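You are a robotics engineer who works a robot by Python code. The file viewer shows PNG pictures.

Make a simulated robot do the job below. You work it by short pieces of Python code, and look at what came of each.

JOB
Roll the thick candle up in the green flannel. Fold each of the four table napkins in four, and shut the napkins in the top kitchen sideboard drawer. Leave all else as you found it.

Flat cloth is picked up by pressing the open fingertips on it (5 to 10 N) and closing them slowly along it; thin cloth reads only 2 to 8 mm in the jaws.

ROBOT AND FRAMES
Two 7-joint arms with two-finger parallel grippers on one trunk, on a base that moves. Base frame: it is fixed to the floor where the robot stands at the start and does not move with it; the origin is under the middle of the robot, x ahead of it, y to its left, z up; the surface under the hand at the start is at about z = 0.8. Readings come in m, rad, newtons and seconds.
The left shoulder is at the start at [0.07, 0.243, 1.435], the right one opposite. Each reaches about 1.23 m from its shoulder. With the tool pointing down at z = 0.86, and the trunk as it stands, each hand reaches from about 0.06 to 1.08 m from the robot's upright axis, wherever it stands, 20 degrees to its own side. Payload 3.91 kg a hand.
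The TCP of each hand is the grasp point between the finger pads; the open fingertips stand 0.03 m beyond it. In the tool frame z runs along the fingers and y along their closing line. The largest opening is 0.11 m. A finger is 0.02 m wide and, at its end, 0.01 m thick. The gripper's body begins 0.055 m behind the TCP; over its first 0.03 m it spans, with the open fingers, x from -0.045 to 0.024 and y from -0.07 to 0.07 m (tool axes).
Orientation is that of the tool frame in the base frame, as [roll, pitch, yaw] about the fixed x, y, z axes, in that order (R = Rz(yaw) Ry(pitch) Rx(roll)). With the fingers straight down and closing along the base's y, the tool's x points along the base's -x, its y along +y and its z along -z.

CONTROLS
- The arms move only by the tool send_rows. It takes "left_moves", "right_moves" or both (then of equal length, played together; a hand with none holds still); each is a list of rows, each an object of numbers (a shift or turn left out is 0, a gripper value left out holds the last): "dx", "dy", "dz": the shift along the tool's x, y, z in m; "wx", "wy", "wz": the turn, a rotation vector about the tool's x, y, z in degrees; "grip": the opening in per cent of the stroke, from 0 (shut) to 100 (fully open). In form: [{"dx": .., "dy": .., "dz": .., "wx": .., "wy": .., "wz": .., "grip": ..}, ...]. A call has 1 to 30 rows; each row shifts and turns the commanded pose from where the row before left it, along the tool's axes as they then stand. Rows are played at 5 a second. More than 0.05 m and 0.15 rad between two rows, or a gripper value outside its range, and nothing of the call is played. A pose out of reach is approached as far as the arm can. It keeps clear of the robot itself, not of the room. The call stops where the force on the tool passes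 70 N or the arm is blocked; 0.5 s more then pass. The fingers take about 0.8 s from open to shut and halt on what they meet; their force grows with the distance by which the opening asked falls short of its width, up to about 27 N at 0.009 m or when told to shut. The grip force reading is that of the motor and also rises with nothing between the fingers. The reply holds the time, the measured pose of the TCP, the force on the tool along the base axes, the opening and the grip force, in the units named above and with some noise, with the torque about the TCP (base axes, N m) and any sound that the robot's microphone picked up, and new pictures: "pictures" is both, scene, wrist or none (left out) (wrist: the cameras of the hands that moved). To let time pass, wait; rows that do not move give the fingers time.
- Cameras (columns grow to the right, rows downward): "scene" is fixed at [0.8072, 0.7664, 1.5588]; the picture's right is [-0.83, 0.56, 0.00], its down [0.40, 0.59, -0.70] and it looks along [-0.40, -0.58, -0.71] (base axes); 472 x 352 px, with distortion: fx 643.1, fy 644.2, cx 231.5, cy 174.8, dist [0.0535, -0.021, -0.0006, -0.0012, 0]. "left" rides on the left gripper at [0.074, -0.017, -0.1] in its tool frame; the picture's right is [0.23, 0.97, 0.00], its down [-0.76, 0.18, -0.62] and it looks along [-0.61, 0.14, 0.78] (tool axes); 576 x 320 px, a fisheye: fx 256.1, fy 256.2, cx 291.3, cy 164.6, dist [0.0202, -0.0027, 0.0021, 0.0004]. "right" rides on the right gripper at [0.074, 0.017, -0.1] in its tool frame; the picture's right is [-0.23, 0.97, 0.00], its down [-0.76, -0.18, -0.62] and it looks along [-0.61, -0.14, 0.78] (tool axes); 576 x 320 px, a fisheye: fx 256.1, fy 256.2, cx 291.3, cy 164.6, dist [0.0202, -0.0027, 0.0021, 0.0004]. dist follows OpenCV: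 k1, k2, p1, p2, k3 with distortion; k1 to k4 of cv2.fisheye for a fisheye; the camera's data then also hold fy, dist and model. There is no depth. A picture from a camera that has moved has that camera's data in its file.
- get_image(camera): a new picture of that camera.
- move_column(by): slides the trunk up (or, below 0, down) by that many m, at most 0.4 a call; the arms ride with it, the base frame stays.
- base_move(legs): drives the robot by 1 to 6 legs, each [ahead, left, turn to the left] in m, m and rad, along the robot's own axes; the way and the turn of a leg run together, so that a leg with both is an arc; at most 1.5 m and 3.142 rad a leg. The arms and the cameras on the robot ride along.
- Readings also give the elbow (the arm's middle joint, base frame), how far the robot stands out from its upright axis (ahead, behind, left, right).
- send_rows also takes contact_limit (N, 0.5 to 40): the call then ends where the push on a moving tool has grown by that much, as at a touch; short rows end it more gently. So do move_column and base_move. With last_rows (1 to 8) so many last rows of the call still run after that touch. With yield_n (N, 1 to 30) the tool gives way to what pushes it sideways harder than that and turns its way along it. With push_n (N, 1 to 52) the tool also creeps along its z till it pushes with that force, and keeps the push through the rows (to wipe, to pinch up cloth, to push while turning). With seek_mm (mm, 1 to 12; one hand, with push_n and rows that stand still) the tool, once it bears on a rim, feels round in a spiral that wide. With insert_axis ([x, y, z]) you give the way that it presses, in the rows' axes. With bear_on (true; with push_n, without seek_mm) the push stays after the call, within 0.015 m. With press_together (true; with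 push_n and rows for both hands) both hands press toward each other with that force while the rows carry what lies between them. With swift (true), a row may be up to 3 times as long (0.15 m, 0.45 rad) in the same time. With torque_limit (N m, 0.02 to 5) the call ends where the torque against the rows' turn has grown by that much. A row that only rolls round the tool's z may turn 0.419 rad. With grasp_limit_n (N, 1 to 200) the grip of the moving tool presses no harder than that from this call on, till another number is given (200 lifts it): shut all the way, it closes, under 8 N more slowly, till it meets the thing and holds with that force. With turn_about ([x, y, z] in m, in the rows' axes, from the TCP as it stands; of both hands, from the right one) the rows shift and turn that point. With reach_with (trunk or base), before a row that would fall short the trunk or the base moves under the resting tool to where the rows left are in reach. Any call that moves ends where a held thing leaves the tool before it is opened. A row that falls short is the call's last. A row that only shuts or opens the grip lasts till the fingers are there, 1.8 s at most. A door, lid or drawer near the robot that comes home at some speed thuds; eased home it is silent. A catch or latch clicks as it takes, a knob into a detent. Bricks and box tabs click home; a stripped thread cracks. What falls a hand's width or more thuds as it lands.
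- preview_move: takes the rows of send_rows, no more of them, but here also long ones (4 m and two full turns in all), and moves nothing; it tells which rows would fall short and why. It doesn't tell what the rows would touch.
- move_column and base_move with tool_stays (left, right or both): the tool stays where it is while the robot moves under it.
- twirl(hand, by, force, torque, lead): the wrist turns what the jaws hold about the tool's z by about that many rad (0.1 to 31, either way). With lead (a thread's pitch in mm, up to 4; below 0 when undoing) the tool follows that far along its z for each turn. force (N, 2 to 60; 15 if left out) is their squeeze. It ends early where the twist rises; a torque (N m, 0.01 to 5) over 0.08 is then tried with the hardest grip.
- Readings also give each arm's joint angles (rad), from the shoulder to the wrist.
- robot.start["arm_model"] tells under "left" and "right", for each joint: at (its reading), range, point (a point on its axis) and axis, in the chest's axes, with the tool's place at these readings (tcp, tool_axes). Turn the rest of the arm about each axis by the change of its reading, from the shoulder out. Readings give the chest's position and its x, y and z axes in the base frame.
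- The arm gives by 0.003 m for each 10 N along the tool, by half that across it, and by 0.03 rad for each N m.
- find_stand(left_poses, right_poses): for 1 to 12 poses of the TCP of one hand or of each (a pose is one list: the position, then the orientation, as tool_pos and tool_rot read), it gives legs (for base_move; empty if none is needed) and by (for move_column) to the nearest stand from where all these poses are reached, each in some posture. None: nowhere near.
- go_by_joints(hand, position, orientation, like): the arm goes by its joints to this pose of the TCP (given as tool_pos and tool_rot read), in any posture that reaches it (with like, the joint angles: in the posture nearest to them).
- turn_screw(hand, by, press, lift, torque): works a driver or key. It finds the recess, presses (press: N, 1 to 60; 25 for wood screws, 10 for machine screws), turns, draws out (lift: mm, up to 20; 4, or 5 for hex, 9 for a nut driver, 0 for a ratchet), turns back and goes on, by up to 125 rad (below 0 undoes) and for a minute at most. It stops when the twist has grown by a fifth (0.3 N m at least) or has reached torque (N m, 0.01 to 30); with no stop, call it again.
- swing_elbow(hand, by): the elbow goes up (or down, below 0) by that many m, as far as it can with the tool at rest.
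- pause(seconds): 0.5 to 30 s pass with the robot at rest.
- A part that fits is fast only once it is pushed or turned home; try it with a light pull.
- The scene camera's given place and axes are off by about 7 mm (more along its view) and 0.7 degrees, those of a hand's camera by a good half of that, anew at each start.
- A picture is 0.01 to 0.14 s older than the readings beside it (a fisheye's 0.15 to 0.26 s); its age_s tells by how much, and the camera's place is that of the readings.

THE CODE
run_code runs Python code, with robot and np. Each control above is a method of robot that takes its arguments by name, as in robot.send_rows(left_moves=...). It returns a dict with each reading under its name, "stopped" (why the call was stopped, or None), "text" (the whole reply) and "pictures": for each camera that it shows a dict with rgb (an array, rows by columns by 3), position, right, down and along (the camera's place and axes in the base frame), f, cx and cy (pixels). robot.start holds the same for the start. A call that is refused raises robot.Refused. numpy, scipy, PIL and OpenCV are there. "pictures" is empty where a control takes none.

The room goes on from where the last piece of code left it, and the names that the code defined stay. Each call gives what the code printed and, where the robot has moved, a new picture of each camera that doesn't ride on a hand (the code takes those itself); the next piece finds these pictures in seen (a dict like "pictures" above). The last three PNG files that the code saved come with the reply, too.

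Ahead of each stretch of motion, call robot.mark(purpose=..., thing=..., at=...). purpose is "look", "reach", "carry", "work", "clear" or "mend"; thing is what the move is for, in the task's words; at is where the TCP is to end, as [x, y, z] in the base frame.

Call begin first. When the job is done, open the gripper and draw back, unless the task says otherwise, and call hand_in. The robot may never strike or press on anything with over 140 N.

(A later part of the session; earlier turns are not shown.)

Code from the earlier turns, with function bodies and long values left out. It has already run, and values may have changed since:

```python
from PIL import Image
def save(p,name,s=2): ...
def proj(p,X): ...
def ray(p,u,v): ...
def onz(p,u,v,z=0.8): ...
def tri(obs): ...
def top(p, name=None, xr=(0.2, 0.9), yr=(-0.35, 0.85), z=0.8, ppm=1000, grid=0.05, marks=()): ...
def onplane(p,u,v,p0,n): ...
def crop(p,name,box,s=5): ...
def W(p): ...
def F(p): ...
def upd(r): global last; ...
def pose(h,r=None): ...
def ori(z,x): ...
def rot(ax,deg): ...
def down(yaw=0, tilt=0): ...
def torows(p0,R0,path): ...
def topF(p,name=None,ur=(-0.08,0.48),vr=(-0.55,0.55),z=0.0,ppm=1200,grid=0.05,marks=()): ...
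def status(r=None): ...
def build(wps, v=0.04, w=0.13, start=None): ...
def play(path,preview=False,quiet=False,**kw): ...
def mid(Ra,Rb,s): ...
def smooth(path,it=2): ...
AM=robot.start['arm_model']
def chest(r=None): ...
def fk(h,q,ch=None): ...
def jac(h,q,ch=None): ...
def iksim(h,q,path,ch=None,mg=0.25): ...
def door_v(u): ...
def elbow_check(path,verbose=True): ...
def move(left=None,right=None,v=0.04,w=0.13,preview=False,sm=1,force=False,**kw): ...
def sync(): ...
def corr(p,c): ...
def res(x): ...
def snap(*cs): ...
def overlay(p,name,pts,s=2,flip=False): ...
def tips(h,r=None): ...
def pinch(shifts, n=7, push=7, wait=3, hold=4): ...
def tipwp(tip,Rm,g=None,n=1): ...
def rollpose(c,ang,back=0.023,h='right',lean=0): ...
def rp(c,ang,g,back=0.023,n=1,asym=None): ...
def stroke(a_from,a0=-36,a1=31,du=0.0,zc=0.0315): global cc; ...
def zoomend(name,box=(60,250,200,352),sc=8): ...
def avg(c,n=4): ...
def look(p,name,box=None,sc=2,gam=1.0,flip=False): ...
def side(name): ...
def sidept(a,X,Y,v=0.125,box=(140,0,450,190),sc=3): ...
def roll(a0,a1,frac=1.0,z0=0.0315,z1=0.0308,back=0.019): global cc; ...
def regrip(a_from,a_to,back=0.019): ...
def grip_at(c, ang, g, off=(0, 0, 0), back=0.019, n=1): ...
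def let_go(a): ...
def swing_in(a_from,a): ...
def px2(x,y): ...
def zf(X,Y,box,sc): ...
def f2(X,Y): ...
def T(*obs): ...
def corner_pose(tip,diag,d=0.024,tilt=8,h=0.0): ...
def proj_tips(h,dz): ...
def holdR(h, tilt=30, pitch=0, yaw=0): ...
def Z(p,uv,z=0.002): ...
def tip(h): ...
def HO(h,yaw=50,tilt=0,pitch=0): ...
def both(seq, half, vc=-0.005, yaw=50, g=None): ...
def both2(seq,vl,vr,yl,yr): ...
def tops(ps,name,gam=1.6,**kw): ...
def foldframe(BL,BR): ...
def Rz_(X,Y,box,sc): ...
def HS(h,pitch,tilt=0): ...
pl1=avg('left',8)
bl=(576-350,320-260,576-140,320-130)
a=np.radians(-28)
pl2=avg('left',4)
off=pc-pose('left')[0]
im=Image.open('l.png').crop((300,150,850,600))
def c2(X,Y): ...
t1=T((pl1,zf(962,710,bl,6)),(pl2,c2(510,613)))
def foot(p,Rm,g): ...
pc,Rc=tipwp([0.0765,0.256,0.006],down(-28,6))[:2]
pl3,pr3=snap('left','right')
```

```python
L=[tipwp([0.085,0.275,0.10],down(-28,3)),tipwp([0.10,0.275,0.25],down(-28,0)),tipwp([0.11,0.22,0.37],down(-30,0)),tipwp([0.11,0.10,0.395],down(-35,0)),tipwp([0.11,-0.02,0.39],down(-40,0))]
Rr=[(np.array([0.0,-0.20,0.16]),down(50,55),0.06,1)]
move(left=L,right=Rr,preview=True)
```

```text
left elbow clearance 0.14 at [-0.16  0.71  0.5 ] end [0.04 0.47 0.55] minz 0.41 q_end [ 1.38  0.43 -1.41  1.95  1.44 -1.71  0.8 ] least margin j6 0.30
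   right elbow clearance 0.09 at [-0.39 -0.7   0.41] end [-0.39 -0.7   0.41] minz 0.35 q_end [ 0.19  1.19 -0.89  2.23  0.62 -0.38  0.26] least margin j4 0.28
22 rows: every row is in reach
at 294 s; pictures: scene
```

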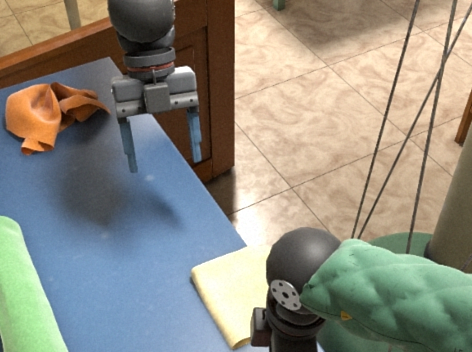

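```python
print(AM['right']['range'])
for p,R in [([0.03,-0.10,0.14],down(45,55)),([0.0,-0.10,0.14],down(30,60)),([0.03,-0.12,0.12],down(30,70)),([0.03,-0.12,0.12],down(50,70)),([0.05,-0.10,0.12],down(70,60))]:
    print(p);move(right=[(np.array(p),R,0.05,1)],preview=True)
```

```text
[[-1.15192, 2.96706], [-0.40143, 2.56563], [-2.56563, 2.56563], [0.03491, 2.51327], [-2.86234, 2.86234], [-2.00713, 2.00713], [-3.00197, 3.00197]]
[0.03, -0.1, 0.14]
   right elbow clearance 0.15 at [-0.3  -0.62  0.32] end [-0.36 -0.62  0.3 ] minz 0.30 q_end [ 0.21  0.93 -0.89  2.2   0.38 -0.61  0.41] least margin j4 0.32
6 rows: every row is in reach
[0.0, -0.1, 0.14]
   right elbow clearance 0.15 at [-0.26 -0.61  0.32] end [-0.44 -0.59  0.25] minz 0.25 q_end [-0.01  0.83 -0.76  2.27 -0.07 -0.71  0.74] least margin j4 0.25
8 rows: every row is in reach
[0.03, -0.12, 0.12]
   right elbow clearance 0.15 at [-0.26 -0.61  0.32] end [-0.49 -0.55  0.21] minz 0.21 q_end [-0.16  0.72 -0.56  2.15 -0.1  -0.44  0.63] least margin j4 0.35
9 rows: every row is in reach
[0.03, -0.12, 0.12]
   right elbow clearance 0.14 at [-0.3  -0.63  0.33] end [-0.41 -0.62  0.29] minz 0.29 q_end [ 0.07  0.93 -0.8   2.09  0.55 -0.19  0.12] least margin j4 0.41
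7 rows: every row is in reach
[0.05, -0.1, 0.12]
   right elbow clearance 0.13 at [-0.3  -0.64  0.35] end [-0.3  -0.64  0.35] minz 0.34 q_end [ 0.47  0.99 -1.12  2.02  1.44 -0.38 -0.69] least margin j4 0.47
5 rows: every row is in reach
at 294 s; pictures: scene
```

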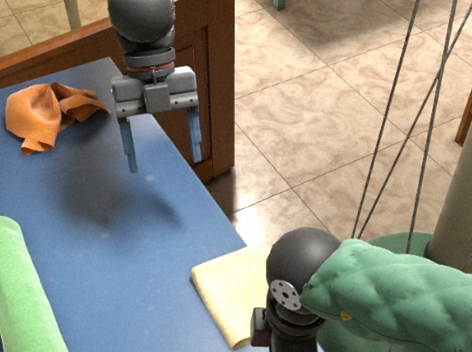

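```python
L=[tipwp([0.085,0.275,0.10],down(-28,3)),tipwp([0.10,0.275,0.25],down(-28,0)),tipwp([0.115,0.23,0.375],down(-30,0)),tipwp([0.125,0.12,0.395],down(-35,0)),tipwp([0.13,0.02,0.39],down(-40,0),None,3)]
Rr=[(np.array([0.0,-0.12,0.13]),down(35,68),0.05,1)]
move(left=L,right=Rr,preview=True,v=0.035)
robot.mark(purpose='carry',thing='red table napkin',at=list(W(L[-1][0])))
move(left=L,right=Rr,v=0.035)
robot.pause(seconds=1.0)
pl4,pr4,ps4=avg('left',2),avg('right',4),avg('scene',4)
look(pl4,'l.png',flip=True);look(pr4,'r.png',flip=True);look(ps4,'s.png')
```

```text
left elbow clearance 0.14 at [-0.15  0.71  0.5 ] end [0.02 0.51 0.55] minz 0.41 q_end [ 1.38  0.5  -1.4   1.95  1.44 -1.7   0.73] least margin j6 0.30
   right elbow clearance 0.15 at [-0.31 -0.62  0.32] end [-0.49 -0.58  0.24] minz 0.24 q_end [-0.15  0.81 -0.61  2.21 -0.03 -0.43  0.6 ] least margin j4 0.30
24 rows: every row is in reach
  off left [-0.001  -0.002  -0.0035] 0.006
   ["left joints allow a turn about the tool's z of: [3.665, -2.269]", "right joints allow a turn about the tool's z of: [3.142, -5.061]", 'stops so far: 1']
t 299.7 stopped None
left p [0.129  0.018  0.4165] z [ 0.01  0.   -1.  ] x [-0.77  0.64 -0.  ] gap 0.0018 gf 25.9 F [-0.4 -0.2  0.2] elb [0.02 0.51 0.54] q [ 1.37  0.49 -1.39  1.97  1.43 -1.72  0.76]
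right p [ 0.0008 -0.1214  0.1298] z [ 0.76  0.53 -0.37] x [-0.3  -0.22 -0.93] gap 0.0504 gf 0.0 F [-1.3  0.7 -0.8] elb [-0.5  -0.58  0.24] q [-0.19  0.8  -0.57  2.22  0.   -0.42  0.55]
at 304 s; pictures: scene, l.png, r.png, s.png
```

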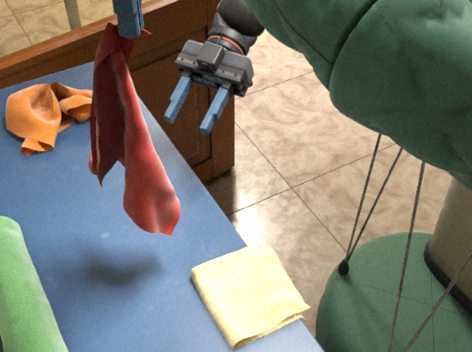

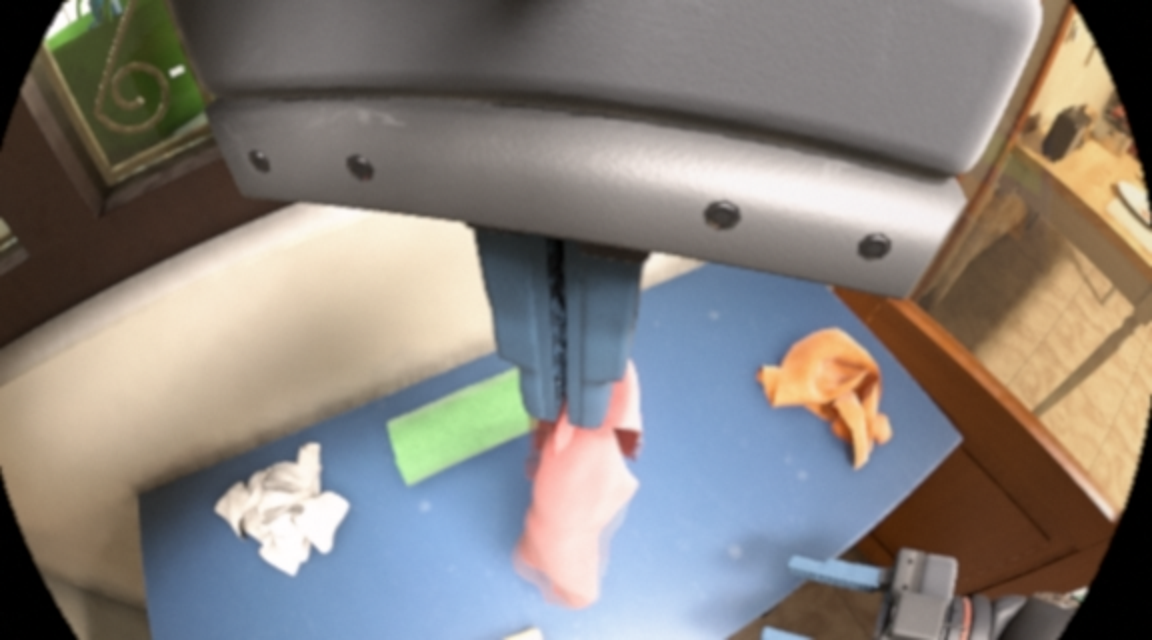

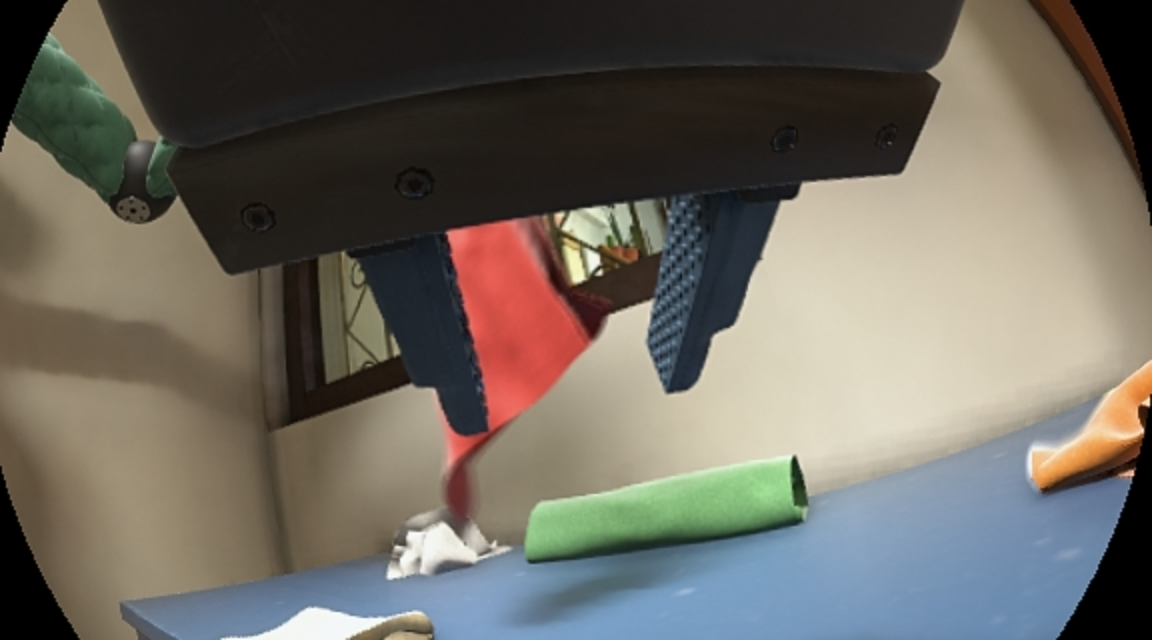

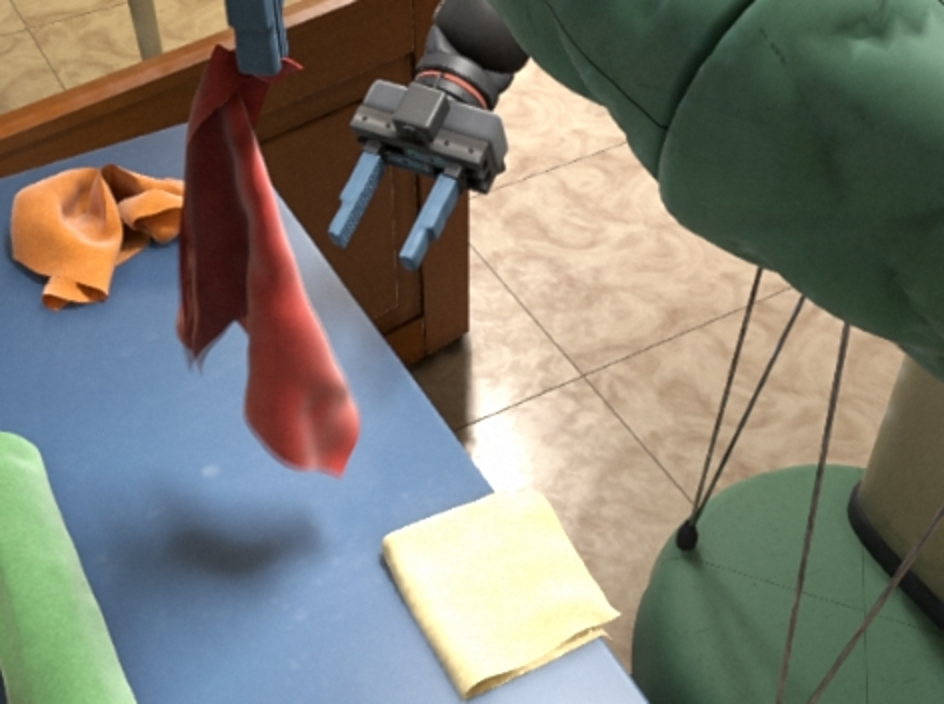

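```python
upd(robot.pause(seconds=1.5))
pl4,pr4,ps4=avg('left',3),avg('right',3),avg('scene',3)
bs=(60,0,210,250);look(ps4,'s.png',box=bs,sc=5,gam=0.6)
br=(576-340,320-280,576-200,320-90);look(pr4,'r.png',box=br,sc=6,flip=True,gam=0.7)
bl=(576-350,320-320,576-230,320-160);look(pl4,'l.png',box=bl,sc=6,flip=True,gam=1.5)
```

```text
at 306 s; pictures: scene, s.png, r.png, l.png
```

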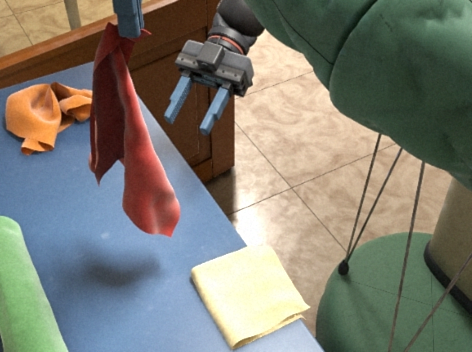

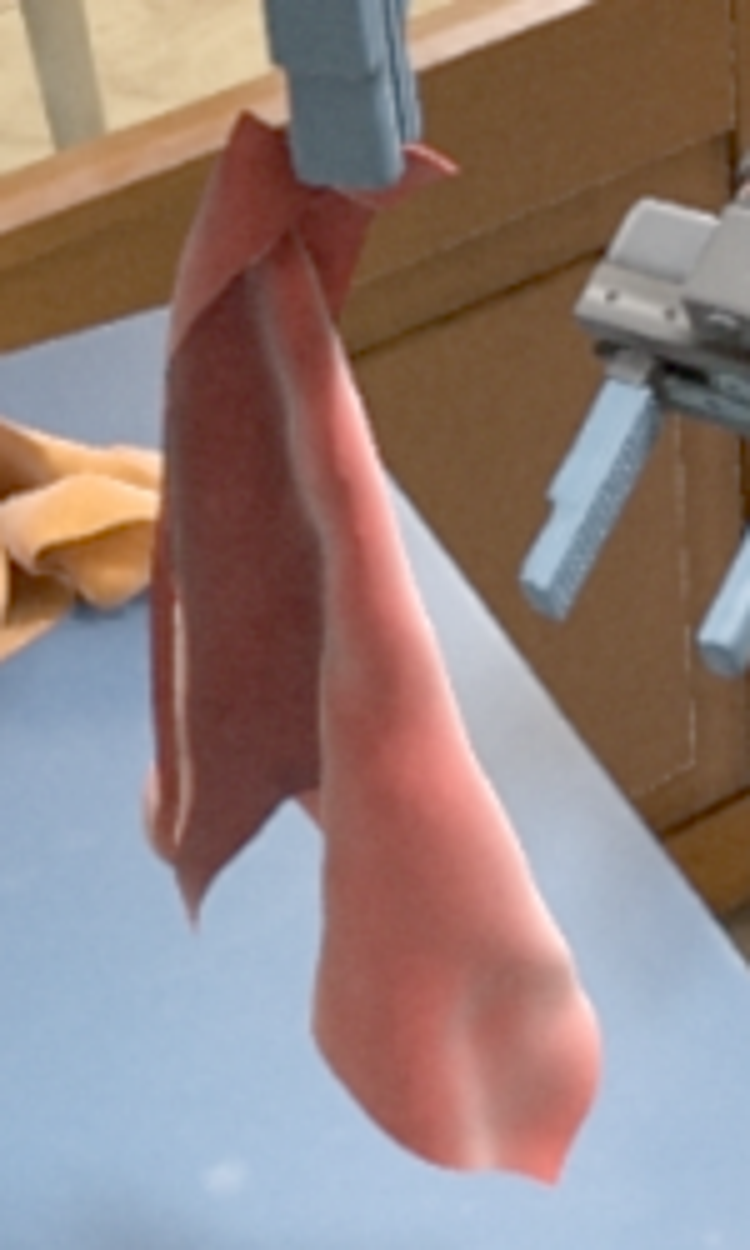

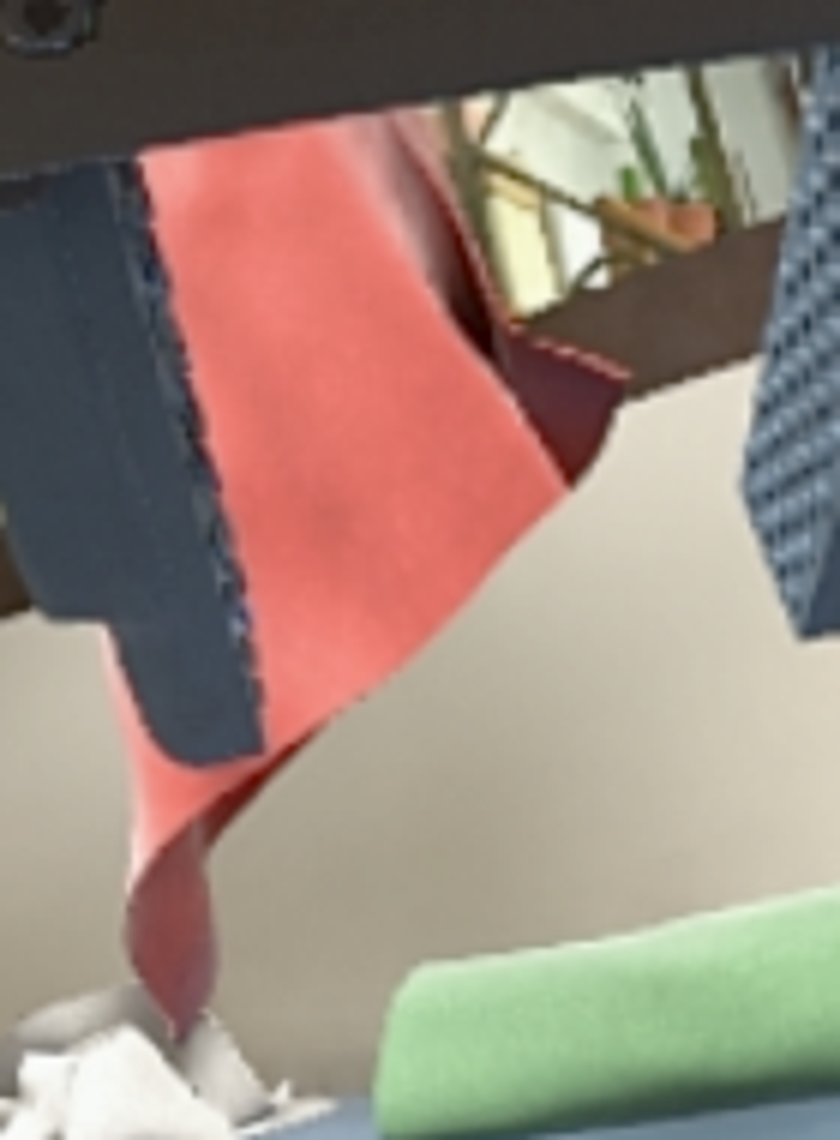

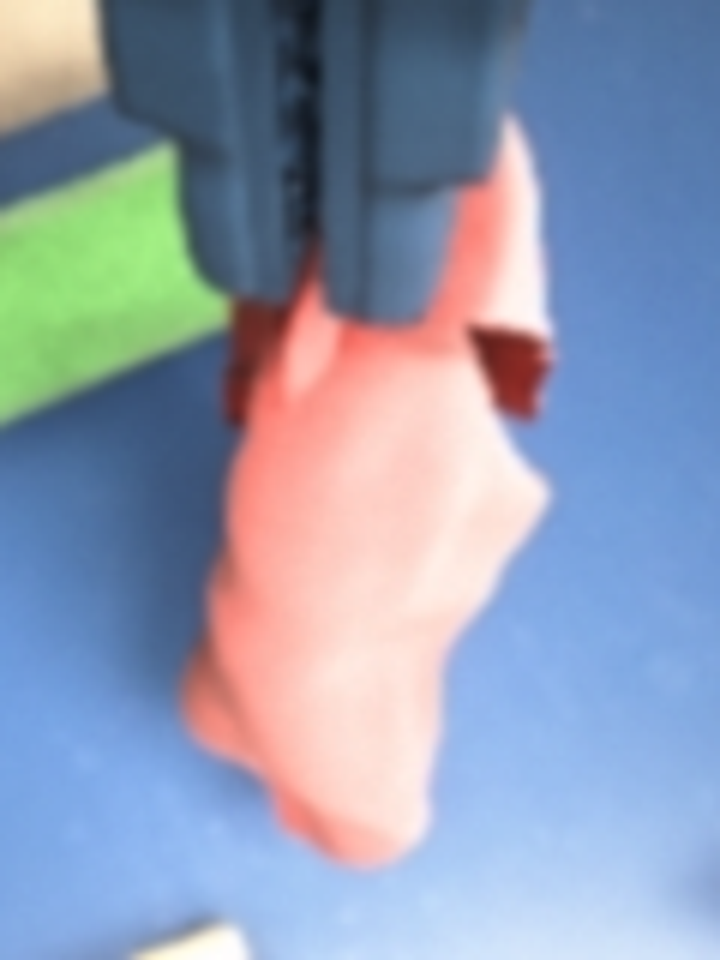

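```python
def sz(X,Y,box,sc): return (box[0]+(X+.5)/sc-.5,box[1]+(Y+.5)/sc-.5)
S={'tip':(195,930),'bulge':(148,800),'b2':(170,860),'notch':(295,793),'bottom':(555,1185)}
Rr_={'a':(630,378),'b':(573,490),'c':(505,322),'bottom':(178,1040)}
for k,s in S.items():
    for j,r_ in Rr_.items():
        if (k=='bottom')!=(j=='bottom'): continue
        print(k,j,end=' ');T((ps4,sz(*s,bs,5)),(pr4,zf(*r_,br,6)))
print('left')
for lq in [(550,495),(540,418),(555,345),(232,425)]:
    for j,r_ in list(Rr_.items())[:3]:
        print(lq,j,end=' ');T((pl4,zf(*lq,bl,6)),(pr4,zf(*r_,br,6)))
```

```text
tip a [ 0.1916 -0.0389  0.1704] [[np.float64(-9.0), np.float64(-18.6)], [np.float64(10.4), np.float64(-17.7)]]
tip b [ 0.1918 -0.0293  0.1605] [[np.float64(-5.3), np.float64(-8.6)], [np.float64(5.5), np.float64(-8.3)]]
tip c [ 0.1972 -0.011   0.1964] [[np.float64(-9.0), np.float64(-18.1)], [np.float64(9.1), np.float64(-15.4)]]
bulge a [ 0.1888 -0.0538  0.1811] [[np.float64(-2.8), np.float64(-6.3)], [np.float64(3.2), np.float64(-6.1)]]
bulge b [ 0.1874 -0.0453  0.1708] [[np.float64(1.8), np.float64(3.1)], [np.float64(-1.8), np.float64(3.1)]]
bulge c [ 0.194  -0.0258  0.2061] [[np.float64(-2.7), np.float64(-5.9)], [np.float64(2.7), np.float64(-5.1)]]
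b2 a [ 0.1898 -0.0472  0.1759] [[np.float64(-5.6), np.float64(-12.0)], [np.float64(6.4), np.float64(-11.6)]]
b2 b [ 0.1892 -0.0382  0.1658] [[np.float64(-1.4), np.float64(-2.4)], [np.float64(1.5), np.float64(-2.4)]]
b2 c [ 0.1952 -0.0193  0.2013] [[np.float64(-5.5), np.float64(-11.6)], [np.float64(5.6), np.float64(-10.0)]]
notch a [ 0.1493 -0.0644  0.1647] [[np.float64(-4.8), np.float64(-10.6)], [np.float64(6.7), np.float64(-12.3)]]
notch b [ 0.1489 -0.0564  0.1561] [[np.float64(-1.5), np.float64(-2.6)], [np.float64(1.9), np.float64(-3.0)]]
notch c [ 0.1555 -0.0394  0.1872] [[np.float64(-4.8), np.float64(-10.2)], [np.float64(5.9), np.float64(-10.6)]]
bottom bottom [0.1221 0.0389 0.0706] [[np.float64(-1.0), np.float64(-0.5)], [np.float64(1.1), np.float64(-0.6)]]
left
(550, 495) a [ 0.1526 -0.0625  0.1737] [[np.float64(-5.6), np.float64(6.0)], [np.float64(8.6), np.float64(-5.7)]]
(550, 495) b [ 0.1527 -0.0562  0.1593] [[np.float64(-0.6), np.float64(0.8)], [np.float64(1.1), np.float64(-0.7)]]
(550, 495) c [ 0.1458 -0.05    0.1925] [[np.float64(-2.3), np.float64(2.7)], [np.float64(3.4), np.float64(-2.2)]]
(540, 418) a [ 0.1673 -0.0628  0.1793] [[np.float64(-2.8), np.float64(3.0)], [np.float64(4.0), np.float64(-2.8)]]
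(540, 418) b [ 0.1674 -0.0563  0.1646] [[np.float64(2.2), np.float64(-2.7)], [np.float64(-3.6), np.float64(2.5)]]
(540, 418) c [ 0.159  -0.0497  0.1988] [[np.float64(0.6), np.float64(-0.7)], [np.float64(-0.8), np.float64(0.6)]]
(555, 345) a [ 0.1776 -0.0663  0.1846] [[np.float64(0.9), np.float64(-0.9)], [np.float64(-1.2), np.float64(0.9)]]
(555, 345) b [ 0.1774 -0.0599  0.1699] [[np.float64(5.7), np.float64(-7.0)], [np.float64(-8.7), np.float64(6.6)]]
(555, 345) c [ 0.1681 -0.0527  0.2044] [[np.float64(4.1), np.float64(-4.8)], [np.float64(-5.5), np.float64(4.2)]]
(232, 425) a [ 0.206  -0.0203  0.1883] [[np.float64(-15.5), np.float64(15.8)], [np.float64(20.0), np.float64(-10.3)]]
(232, 425) b [ 0.2099 -0.0106  0.1698] [[np.float64(-8.6), np.float64(10.0)], [np.float64(12.3), np.float64(-6.4)]]
(232, 425) c [ 0.195  -0.0079  0.2096] [[np.float64(-10.7), np.float64(12.2)], [np.float64(13.6), np.float64(-7.1)]]
at 306 s; pictures: none, as the robot has not moved
```

```python
ct=T((ps4,sz(195,930,bs,5)),(pl4,zf(232,425,bl,6)))
for R_ in [(-140,),(-160,),(-180,)]:
    yl=-40+R_[0]
    print(yl);move(left=[tipwp([0.13,0.03,0.39],down(-40+R_[0]/2,0)),tipwp([0.13,0.04,0.39],down(yl,0))],preview=True,w=0.14)
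```

```text
[0.1958 0.0094 0.182 ] [[np.float64(-0.4), np.float64(-0.1)], [np.float64(0.0), np.float64(-0.3)]]
-180
   left elbow clearance 0.32 at [0.02 0.53 0.58] end [0.02 0.53 0.58] minz 0.55 q_end [ 1.44  0.55 -1.47  1.97  1.48 -1.64 -1.73] least margin j6 0.30
18 rows: every row is in reach
-200
   left elbow clearance 0.32 at [0.02 0.53 0.58] end [0.02 0.53 0.58] minz 0.55 q_end [ 1.45  0.55 -1.48  1.97  1.49 -1.63 -2.07] least margin j6 0.30
20 rows: every row is in reach
-220
   left elbow clearance 0.32 at [0.02 0.53 0.59] end [0.02 0.53 0.59] minz 0.55 q_end [ 1.46  0.55 -1.49  1.97  1.49 -1.62 -2.42] least margin j6 0.30
24 rows: every row is in reach
at 306 s; pictures: scene
```

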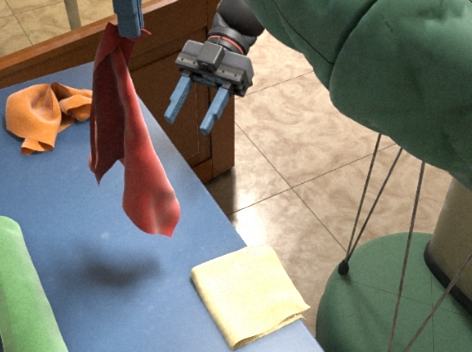

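```python
L=[tipwp([0.137,0.02,0.39],down(-100,0)),tipwp([0.144,0.02,0.39],down(-160,0)),tipwp([0.15,0.02,0.39],down(-220,0))]
Rr=[tipwp([0.015,-0.04,0.19],down(42,80),0.045,24)]
move(left=L,right=Rr,preview=True,w=0.14)
robot.mark(purpose='reach',thing='second corner of the red table napkin',at=list(W(Rr[-1][0])))
move(left=L,right=Rr,w=0.14)
upd(robot.pause(seconds=1.5))
pl5,pr5,ps5=avg('left',2),avg('right',3),avg('scene',3)
look(pr5,'r.png',flip=True,gam=0.8);look(ps5,'s.png',gam=0.7);look(pl5,'l.png',flip=True)
```

```text
left elbow clearance 0.34 at [0.03 0.51 0.57] end [0.03 0.5  0.59] minz 0.55 q_end [ 1.46  0.5  -1.49  1.91  1.49 -1.62 -2.44] least margin j6 0.30
   right elbow clearance 0.23 at [-0.49 -0.58  0.24] end [-0.48 -0.56  0.22] minz 0.22 q_end [-0.12  0.75 -0.63  2.26 -0.01 -0.29  0.51] least margin j4 0.26
40 rows: every row is in reach
   ["left joints allow a turn about the tool's z of: [0.524, -5.411]", "right joints allow a turn about the tool's z of: [3.665, -4.887]", 'stops so far: 1']
t 315.6 stopped None
left p [0.1499 0.02   0.42  ] z [ 0.01  0.   -1.  ] x [ 0.77 -0.64  0.  ] gap 0.0018 gf 26.4 F [-0.1  0.1  0. ] elb [0.03 0.51 0.59] q [ 1.47  0.5  -1.49  1.93  1.49 -1.63 -2.41]
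right p [-0.0069 -0.0603  0.1946] z [ 0.73  0.66 -0.17] x [-0.13 -0.11 -0.98] gap 0.0464 gf 0.1 F [-1.7  0.  -1. ] elb [-0.49 -0.55  0.22] q [-0.15  0.75 -0.61  2.27 -0.02 -0.29  0.51]
at 318 s; pictures: scene, r.png, s.png, l.png
```

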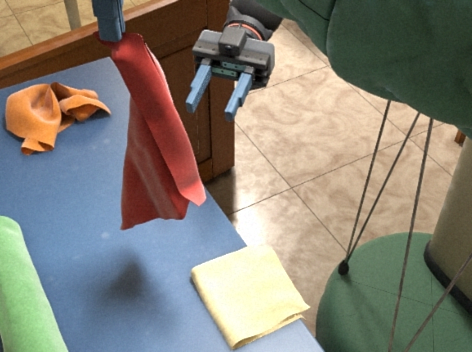

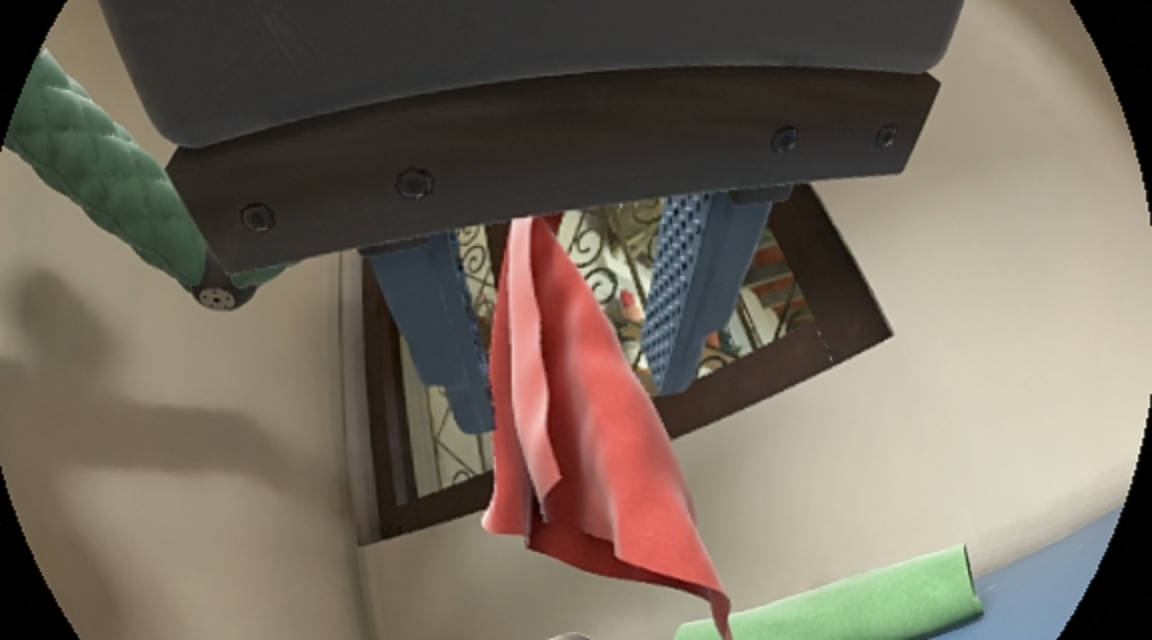

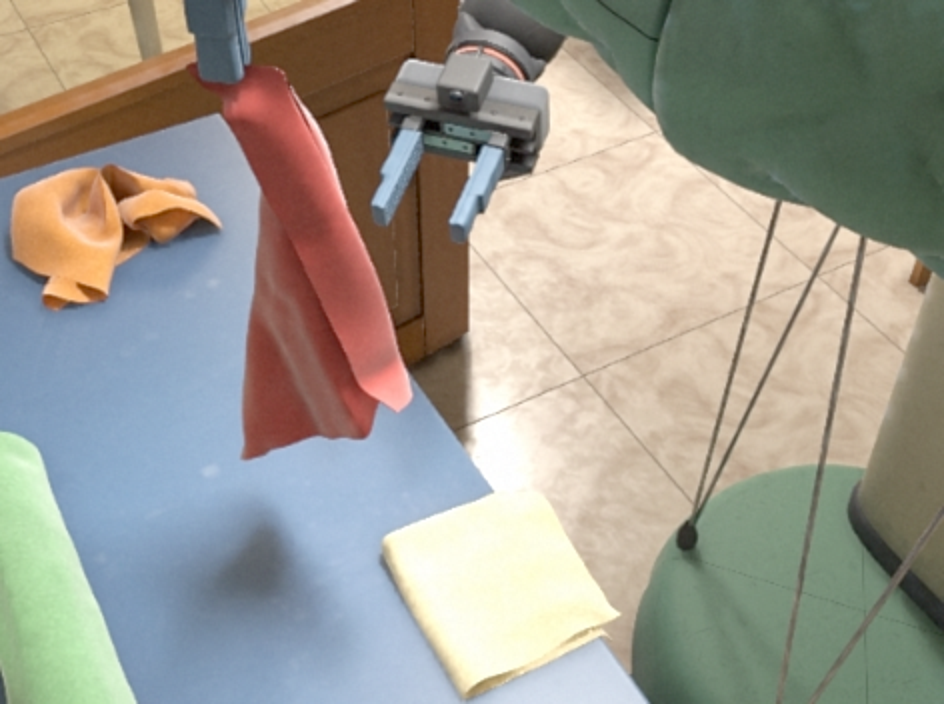

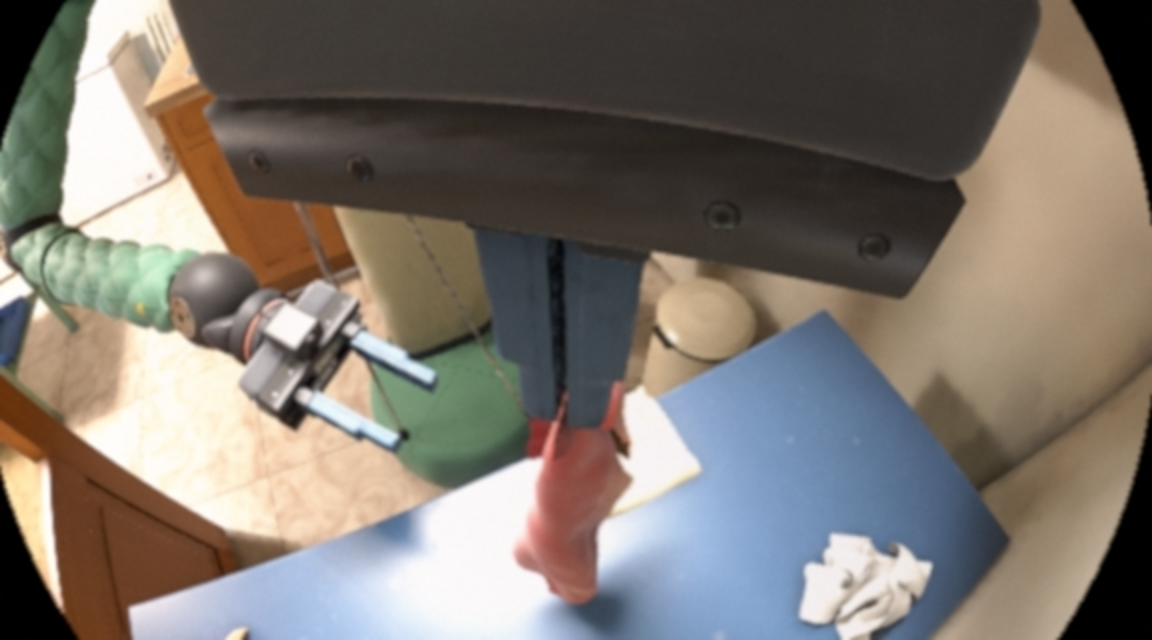

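```python
pl5,pr5,ps5=avg('left',2),avg('right',4),avg('scene',4)
br=(576-340,320-310,576-220,320-140);look(pr5,'r.png',box=br,sc=7,flip=True,gam=1.0)
bs=(100,90,230,250);look(ps5,'s.png',box=bs,sc=7,gam=0.7)
bl=(576-350,320-320,576-230,320-160);look(pl5,'l.png',box=bl,sc=6,flip=True,gam=1.0)
```

```text
at 318 s; pictures: r.png, s.png, l.png
```

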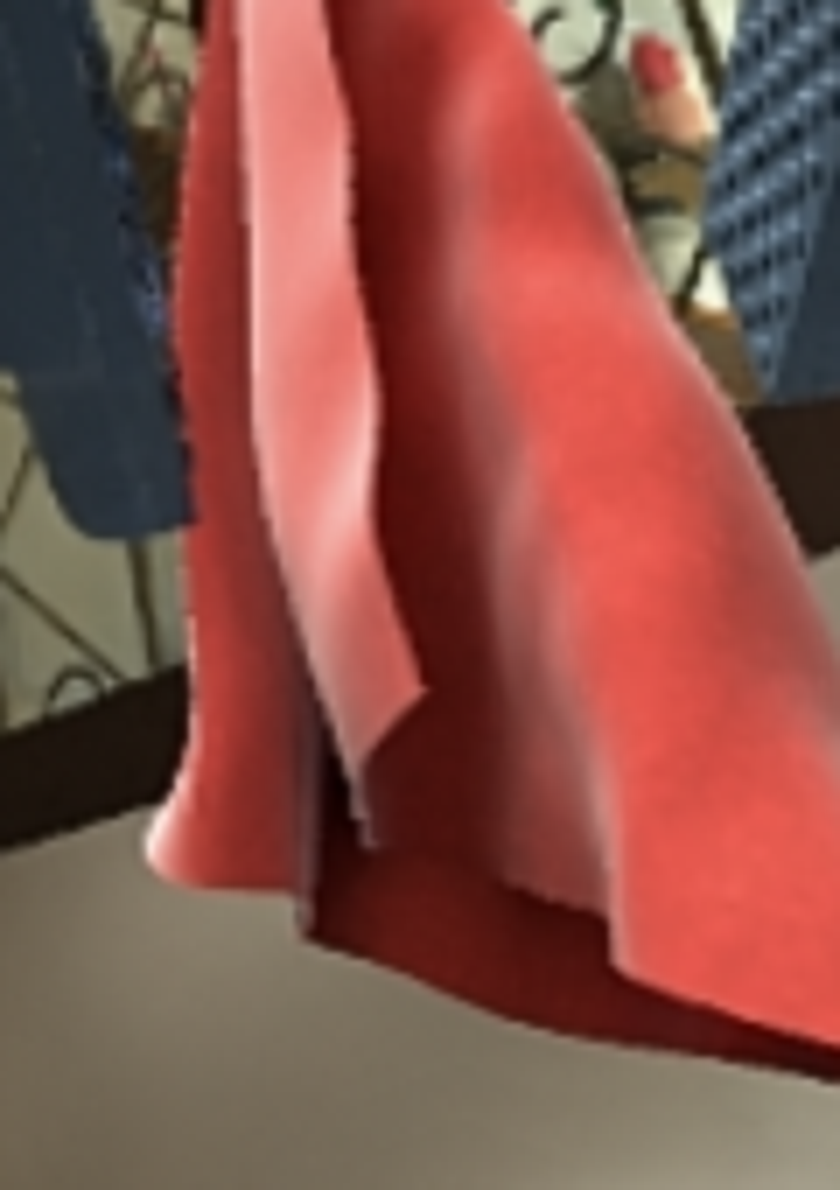

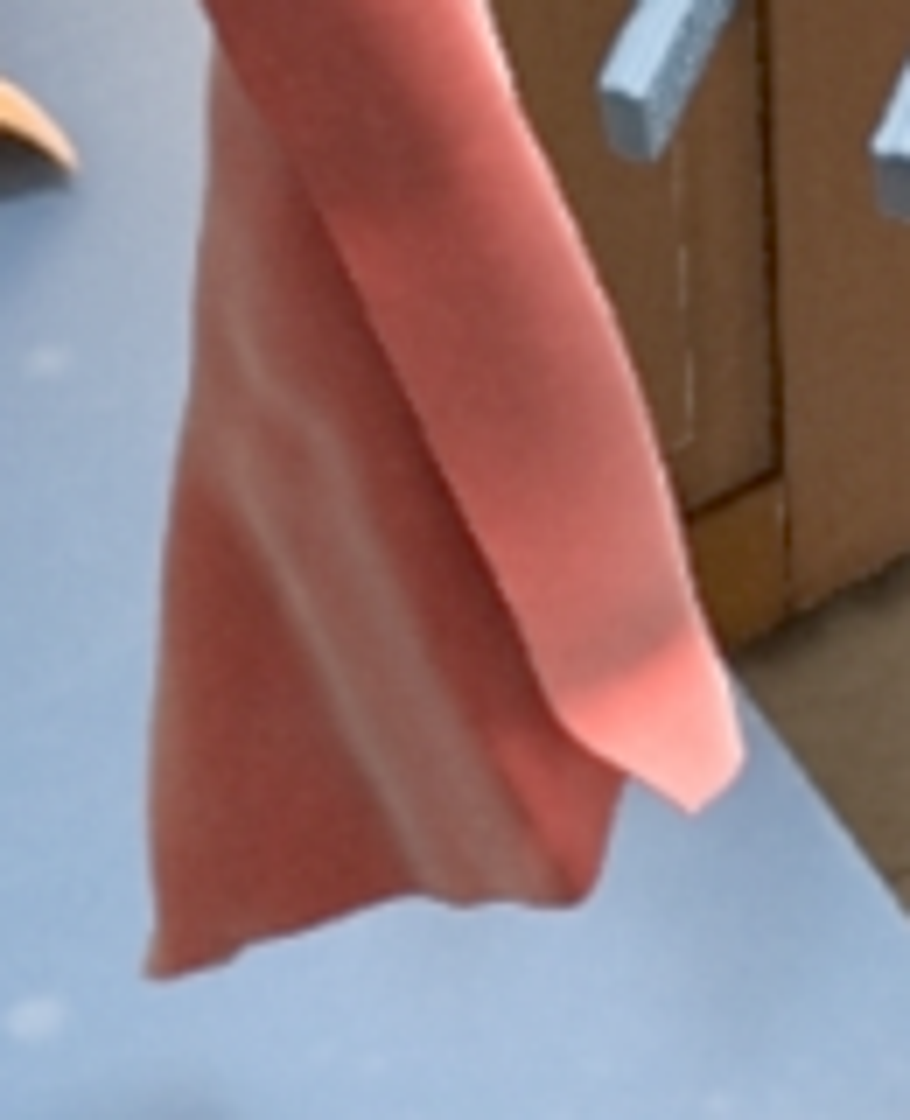

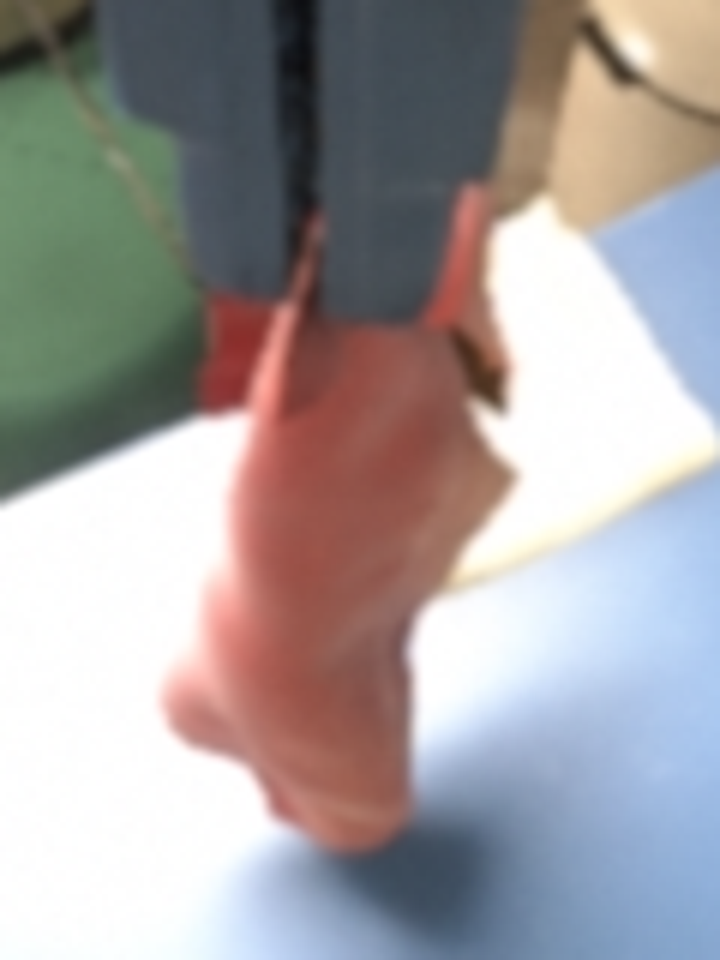

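```python
ct=T((pr5,zf(428,688,br,7)),(pl5,zf(200,412,bl,6)))
for s in [(693,812),(745,755),(560,720)]:
    for r_ in [(148,850),(180,885),(300,890)]:
        print(s,r_,end=' ');T((ps5,sz(*s,bs,7)),(pr5,zf(*r_,br,7)))
T((ps5,sz(580,905,bs,7)),(pr5,zf(303,935,br,7)))
T((ps5,sz(560,720,bs,7)),(pl5,zf(507,412,bl,6)))
T((ps5,sz(580,905,bs,7)),(pl5,zf(520,478,bl,6)))
T((pr5,zf(612,965,br,7)),(pl5,zf(165,700,bl,6)))
print(F(pr5['position']))
```

```text
[0.0819 0.0213 0.1816] [[np.float64(2.7), np.float64(0.3)], [np.float64(0.6), np.float64(-1.6)]]
(693, 812) (148, 850) [0.0995 0.0941 0.1748] [[np.float64(0.2), np.float64(0.1)], [np.float64(-0.2), np.float64(0.1)]]
(693, 812) (180, 885) [0.0973 0.0872 0.1674] [[np.float64(-0.4), np.float64(-0.2)], [np.float64(0.5), np.float64(-0.3)]]
(693, 812) (300, 890) [0.0981 0.073  0.1595] [[np.float64(-5.8), np.float64(-3.1)], [np.float64(6.6), np.float64(-4.1)]]
(745, 755) (148, 850) [0.0856 0.0821 0.172 ] [[np.float64(-1.4), np.float64(-0.6)], [np.float64(1.6), np.float64(-0.9)]]
(745, 755) (180, 885) [0.0834 0.0755 0.165 ] [[np.float64(-2.0), np.float64(-0.9)], [np.float64(2.4), np.float64(-1.3)]]
(745, 755) (300, 890) [0.0837 0.0618 0.1575] [[np.float64(-6.9), np.float64(-3.7)], [np.float64(8.6), np.float64(-5.3)]]
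(560, 720) (148, 850) [0.1044 0.0803 0.1791] [[np.float64(10.4), np.float64(5.0)], [np.float64(-10.9), np.float64(6.6)]]
(560, 720) (180, 885) [0.1024 0.0735 0.1719] [[np.float64(9.8), np.float64(4.8)], [np.float64(-10.6), np.float64(6.5)]]
(560, 720) (300, 890) [0.1042 0.0604 0.1647] [[np.float64(4.3), np.float64(2.5)], [np.float64(-4.8), np.float64(3.4)]]
[0.121  0.0873 0.1566] [[np.float64(-1.1), np.float64(-0.6)], [np.float64(1.1), np.float64(-0.7)]]
[0.1182 0.0835 0.1984] [[np.float64(0.2), np.float64(-0.1)], [np.float64(-0.1), np.float64(-0.1)]]
[0.1218 0.0897 0.1575] [[np.float64(-0.9), np.float64(0.5)], [np.float64(0.3), np.float64(0.7)]]
[0.1193 0.0033 0.1382] [[np.float64(-20.8), np.float64(3.0)], [np.float64(-6.6), np.float64(11.1)]]
[-0.0995 -0.1213  0.1397]
at 318 s; pictures: none, as the robot has not moved
```

```python
Rg=down(48,78);tg=np.array([0.0986,0.051,0.198]);zg=Rg[:,2]
robot.mark(purpose='reach',thing='second corner of the red table napkin',at=list(W(tg-0.03*zg)))
move(right=[tipwp(tg-0.075*zg,Rg,0.036,2),tipwp(tg-0.038*zg,Rg,0.036,2)],quiet=True)
pl6,pr6,ps6=avg('left',2),avg('right',2),avg('scene',2)
look(pr6,'r.png',flip=True,gam=0.9);look(pl6,'l.png',box=(576-350,320-320,576-190,320-160),sc=5,flip=True);status()
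```

```text
["right joints allow a turn about the tool's z of: [3.316, -5.236]", 'stops so far: 1']
t 319.1 stopped None
left p [0.1498 0.0196 0.4202] z [ 0.01  0.   -1.  ] x [ 0.77 -0.64  0.  ] gap 0.0018 gf 25.7 F [-0.2 -0.1  0.1] elb [0.03 0.51 0.59] q [ 1.48  0.5  -1.49  1.93  1.48 -1.63 -2.41]
right p [0.0538 0.0013 0.2131] z [ 0.65  0.73 -0.2 ] x [-0.14 -0.15 -0.98] gap 0.0363 gf 0.1 F [-2.2  0.6 -1. ] elb [-0.36 -0.55  0.23] q [ 0.18  0.74 -0.84  2.2   0.11 -0.36  0.51]
at 319 s; pictures: scene, r.png, l.png
```

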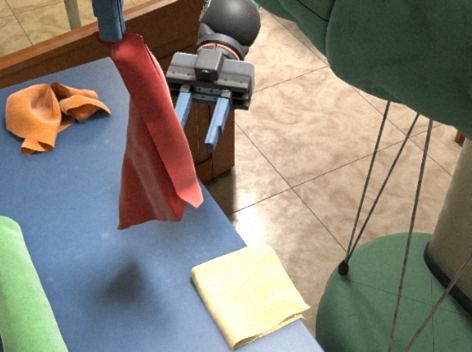

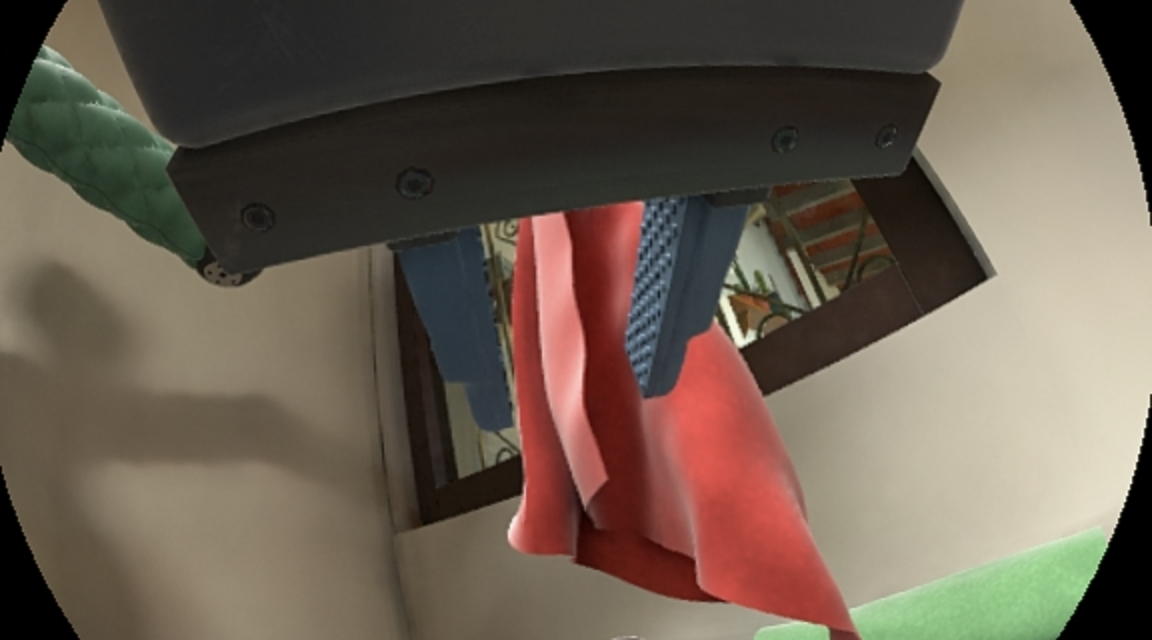

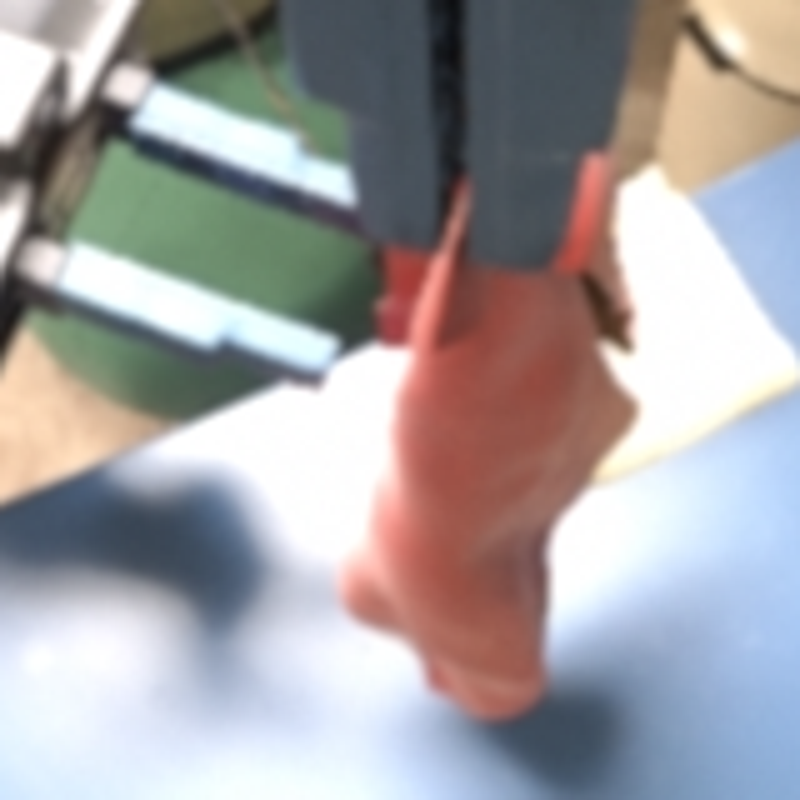

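```python
ct=T((pr6,f2(608,477)),(pl6,zf(380,343,(576-350,320-320,576-190,320-160),5)))
p,Rm=pose('right');print('tip in tool',Rm.T@(ct-p))
tg2=tg+np.array([0,0,-0.003])
move(right=[tipwp(tg2,Rg,0.034,3)],quiet=True,v=0.02)
pl7,pr7=snap('left','right')
move(right=[tipwp(tg2,Rg,0.0,1)],quiet=True)
upd(robot.pause(seconds=0.5));status()
pl8,pr8=snap('left','right')
look(pr7,'r0.png',flip=True,gam=0.9);look(pr8,'r.png',flip=True,gam=0.9);look(pl8,'l.png',box=(576-350,320-320,576-190,320-160),sc=5,flip=True)
```

```text
[0.0828 0.0256 0.1807] [[np.float64(3.4), np.float64(0.3)], [np.float64(0.5), np.float64(-1.3)]]
tip in tool [ 0.0241 -0.0053  0.0433]
   ["right joints allow a turn about the tool's z of: [3.142, -5.236]", 'stops so far: 1']
   ["right joints allow a turn about the tool's z of: [3.142, -5.411]", 'stops so far: 1']
t 322.9 stopped None
left p [0.1499 0.02   0.42  ] z [ 0.01  0.   -1.  ] x [ 0.77 -0.64  0.  ] gap 0.0018 gf 25.6 F [-0.1  0.2 -0.1] elb [0.03 0.51 0.59] q [ 1.47  0.5  -1.49  1.93  1.48 -1.63 -2.41]
right p [0.0788 0.0288 0.2004] z [ 0.65  0.73 -0.21] x [-0.14 -0.15 -0.98] gap 0.0018 gf 26.6 F [-1.9  0.1 -1.3] elb [-0.34 -0.52  0.21] q [ 0.23  0.68 -0.88  2.13  0.12 -0.38  0.49]
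at 323 s; pictures: scene, r0.png, r.png, l.png
```

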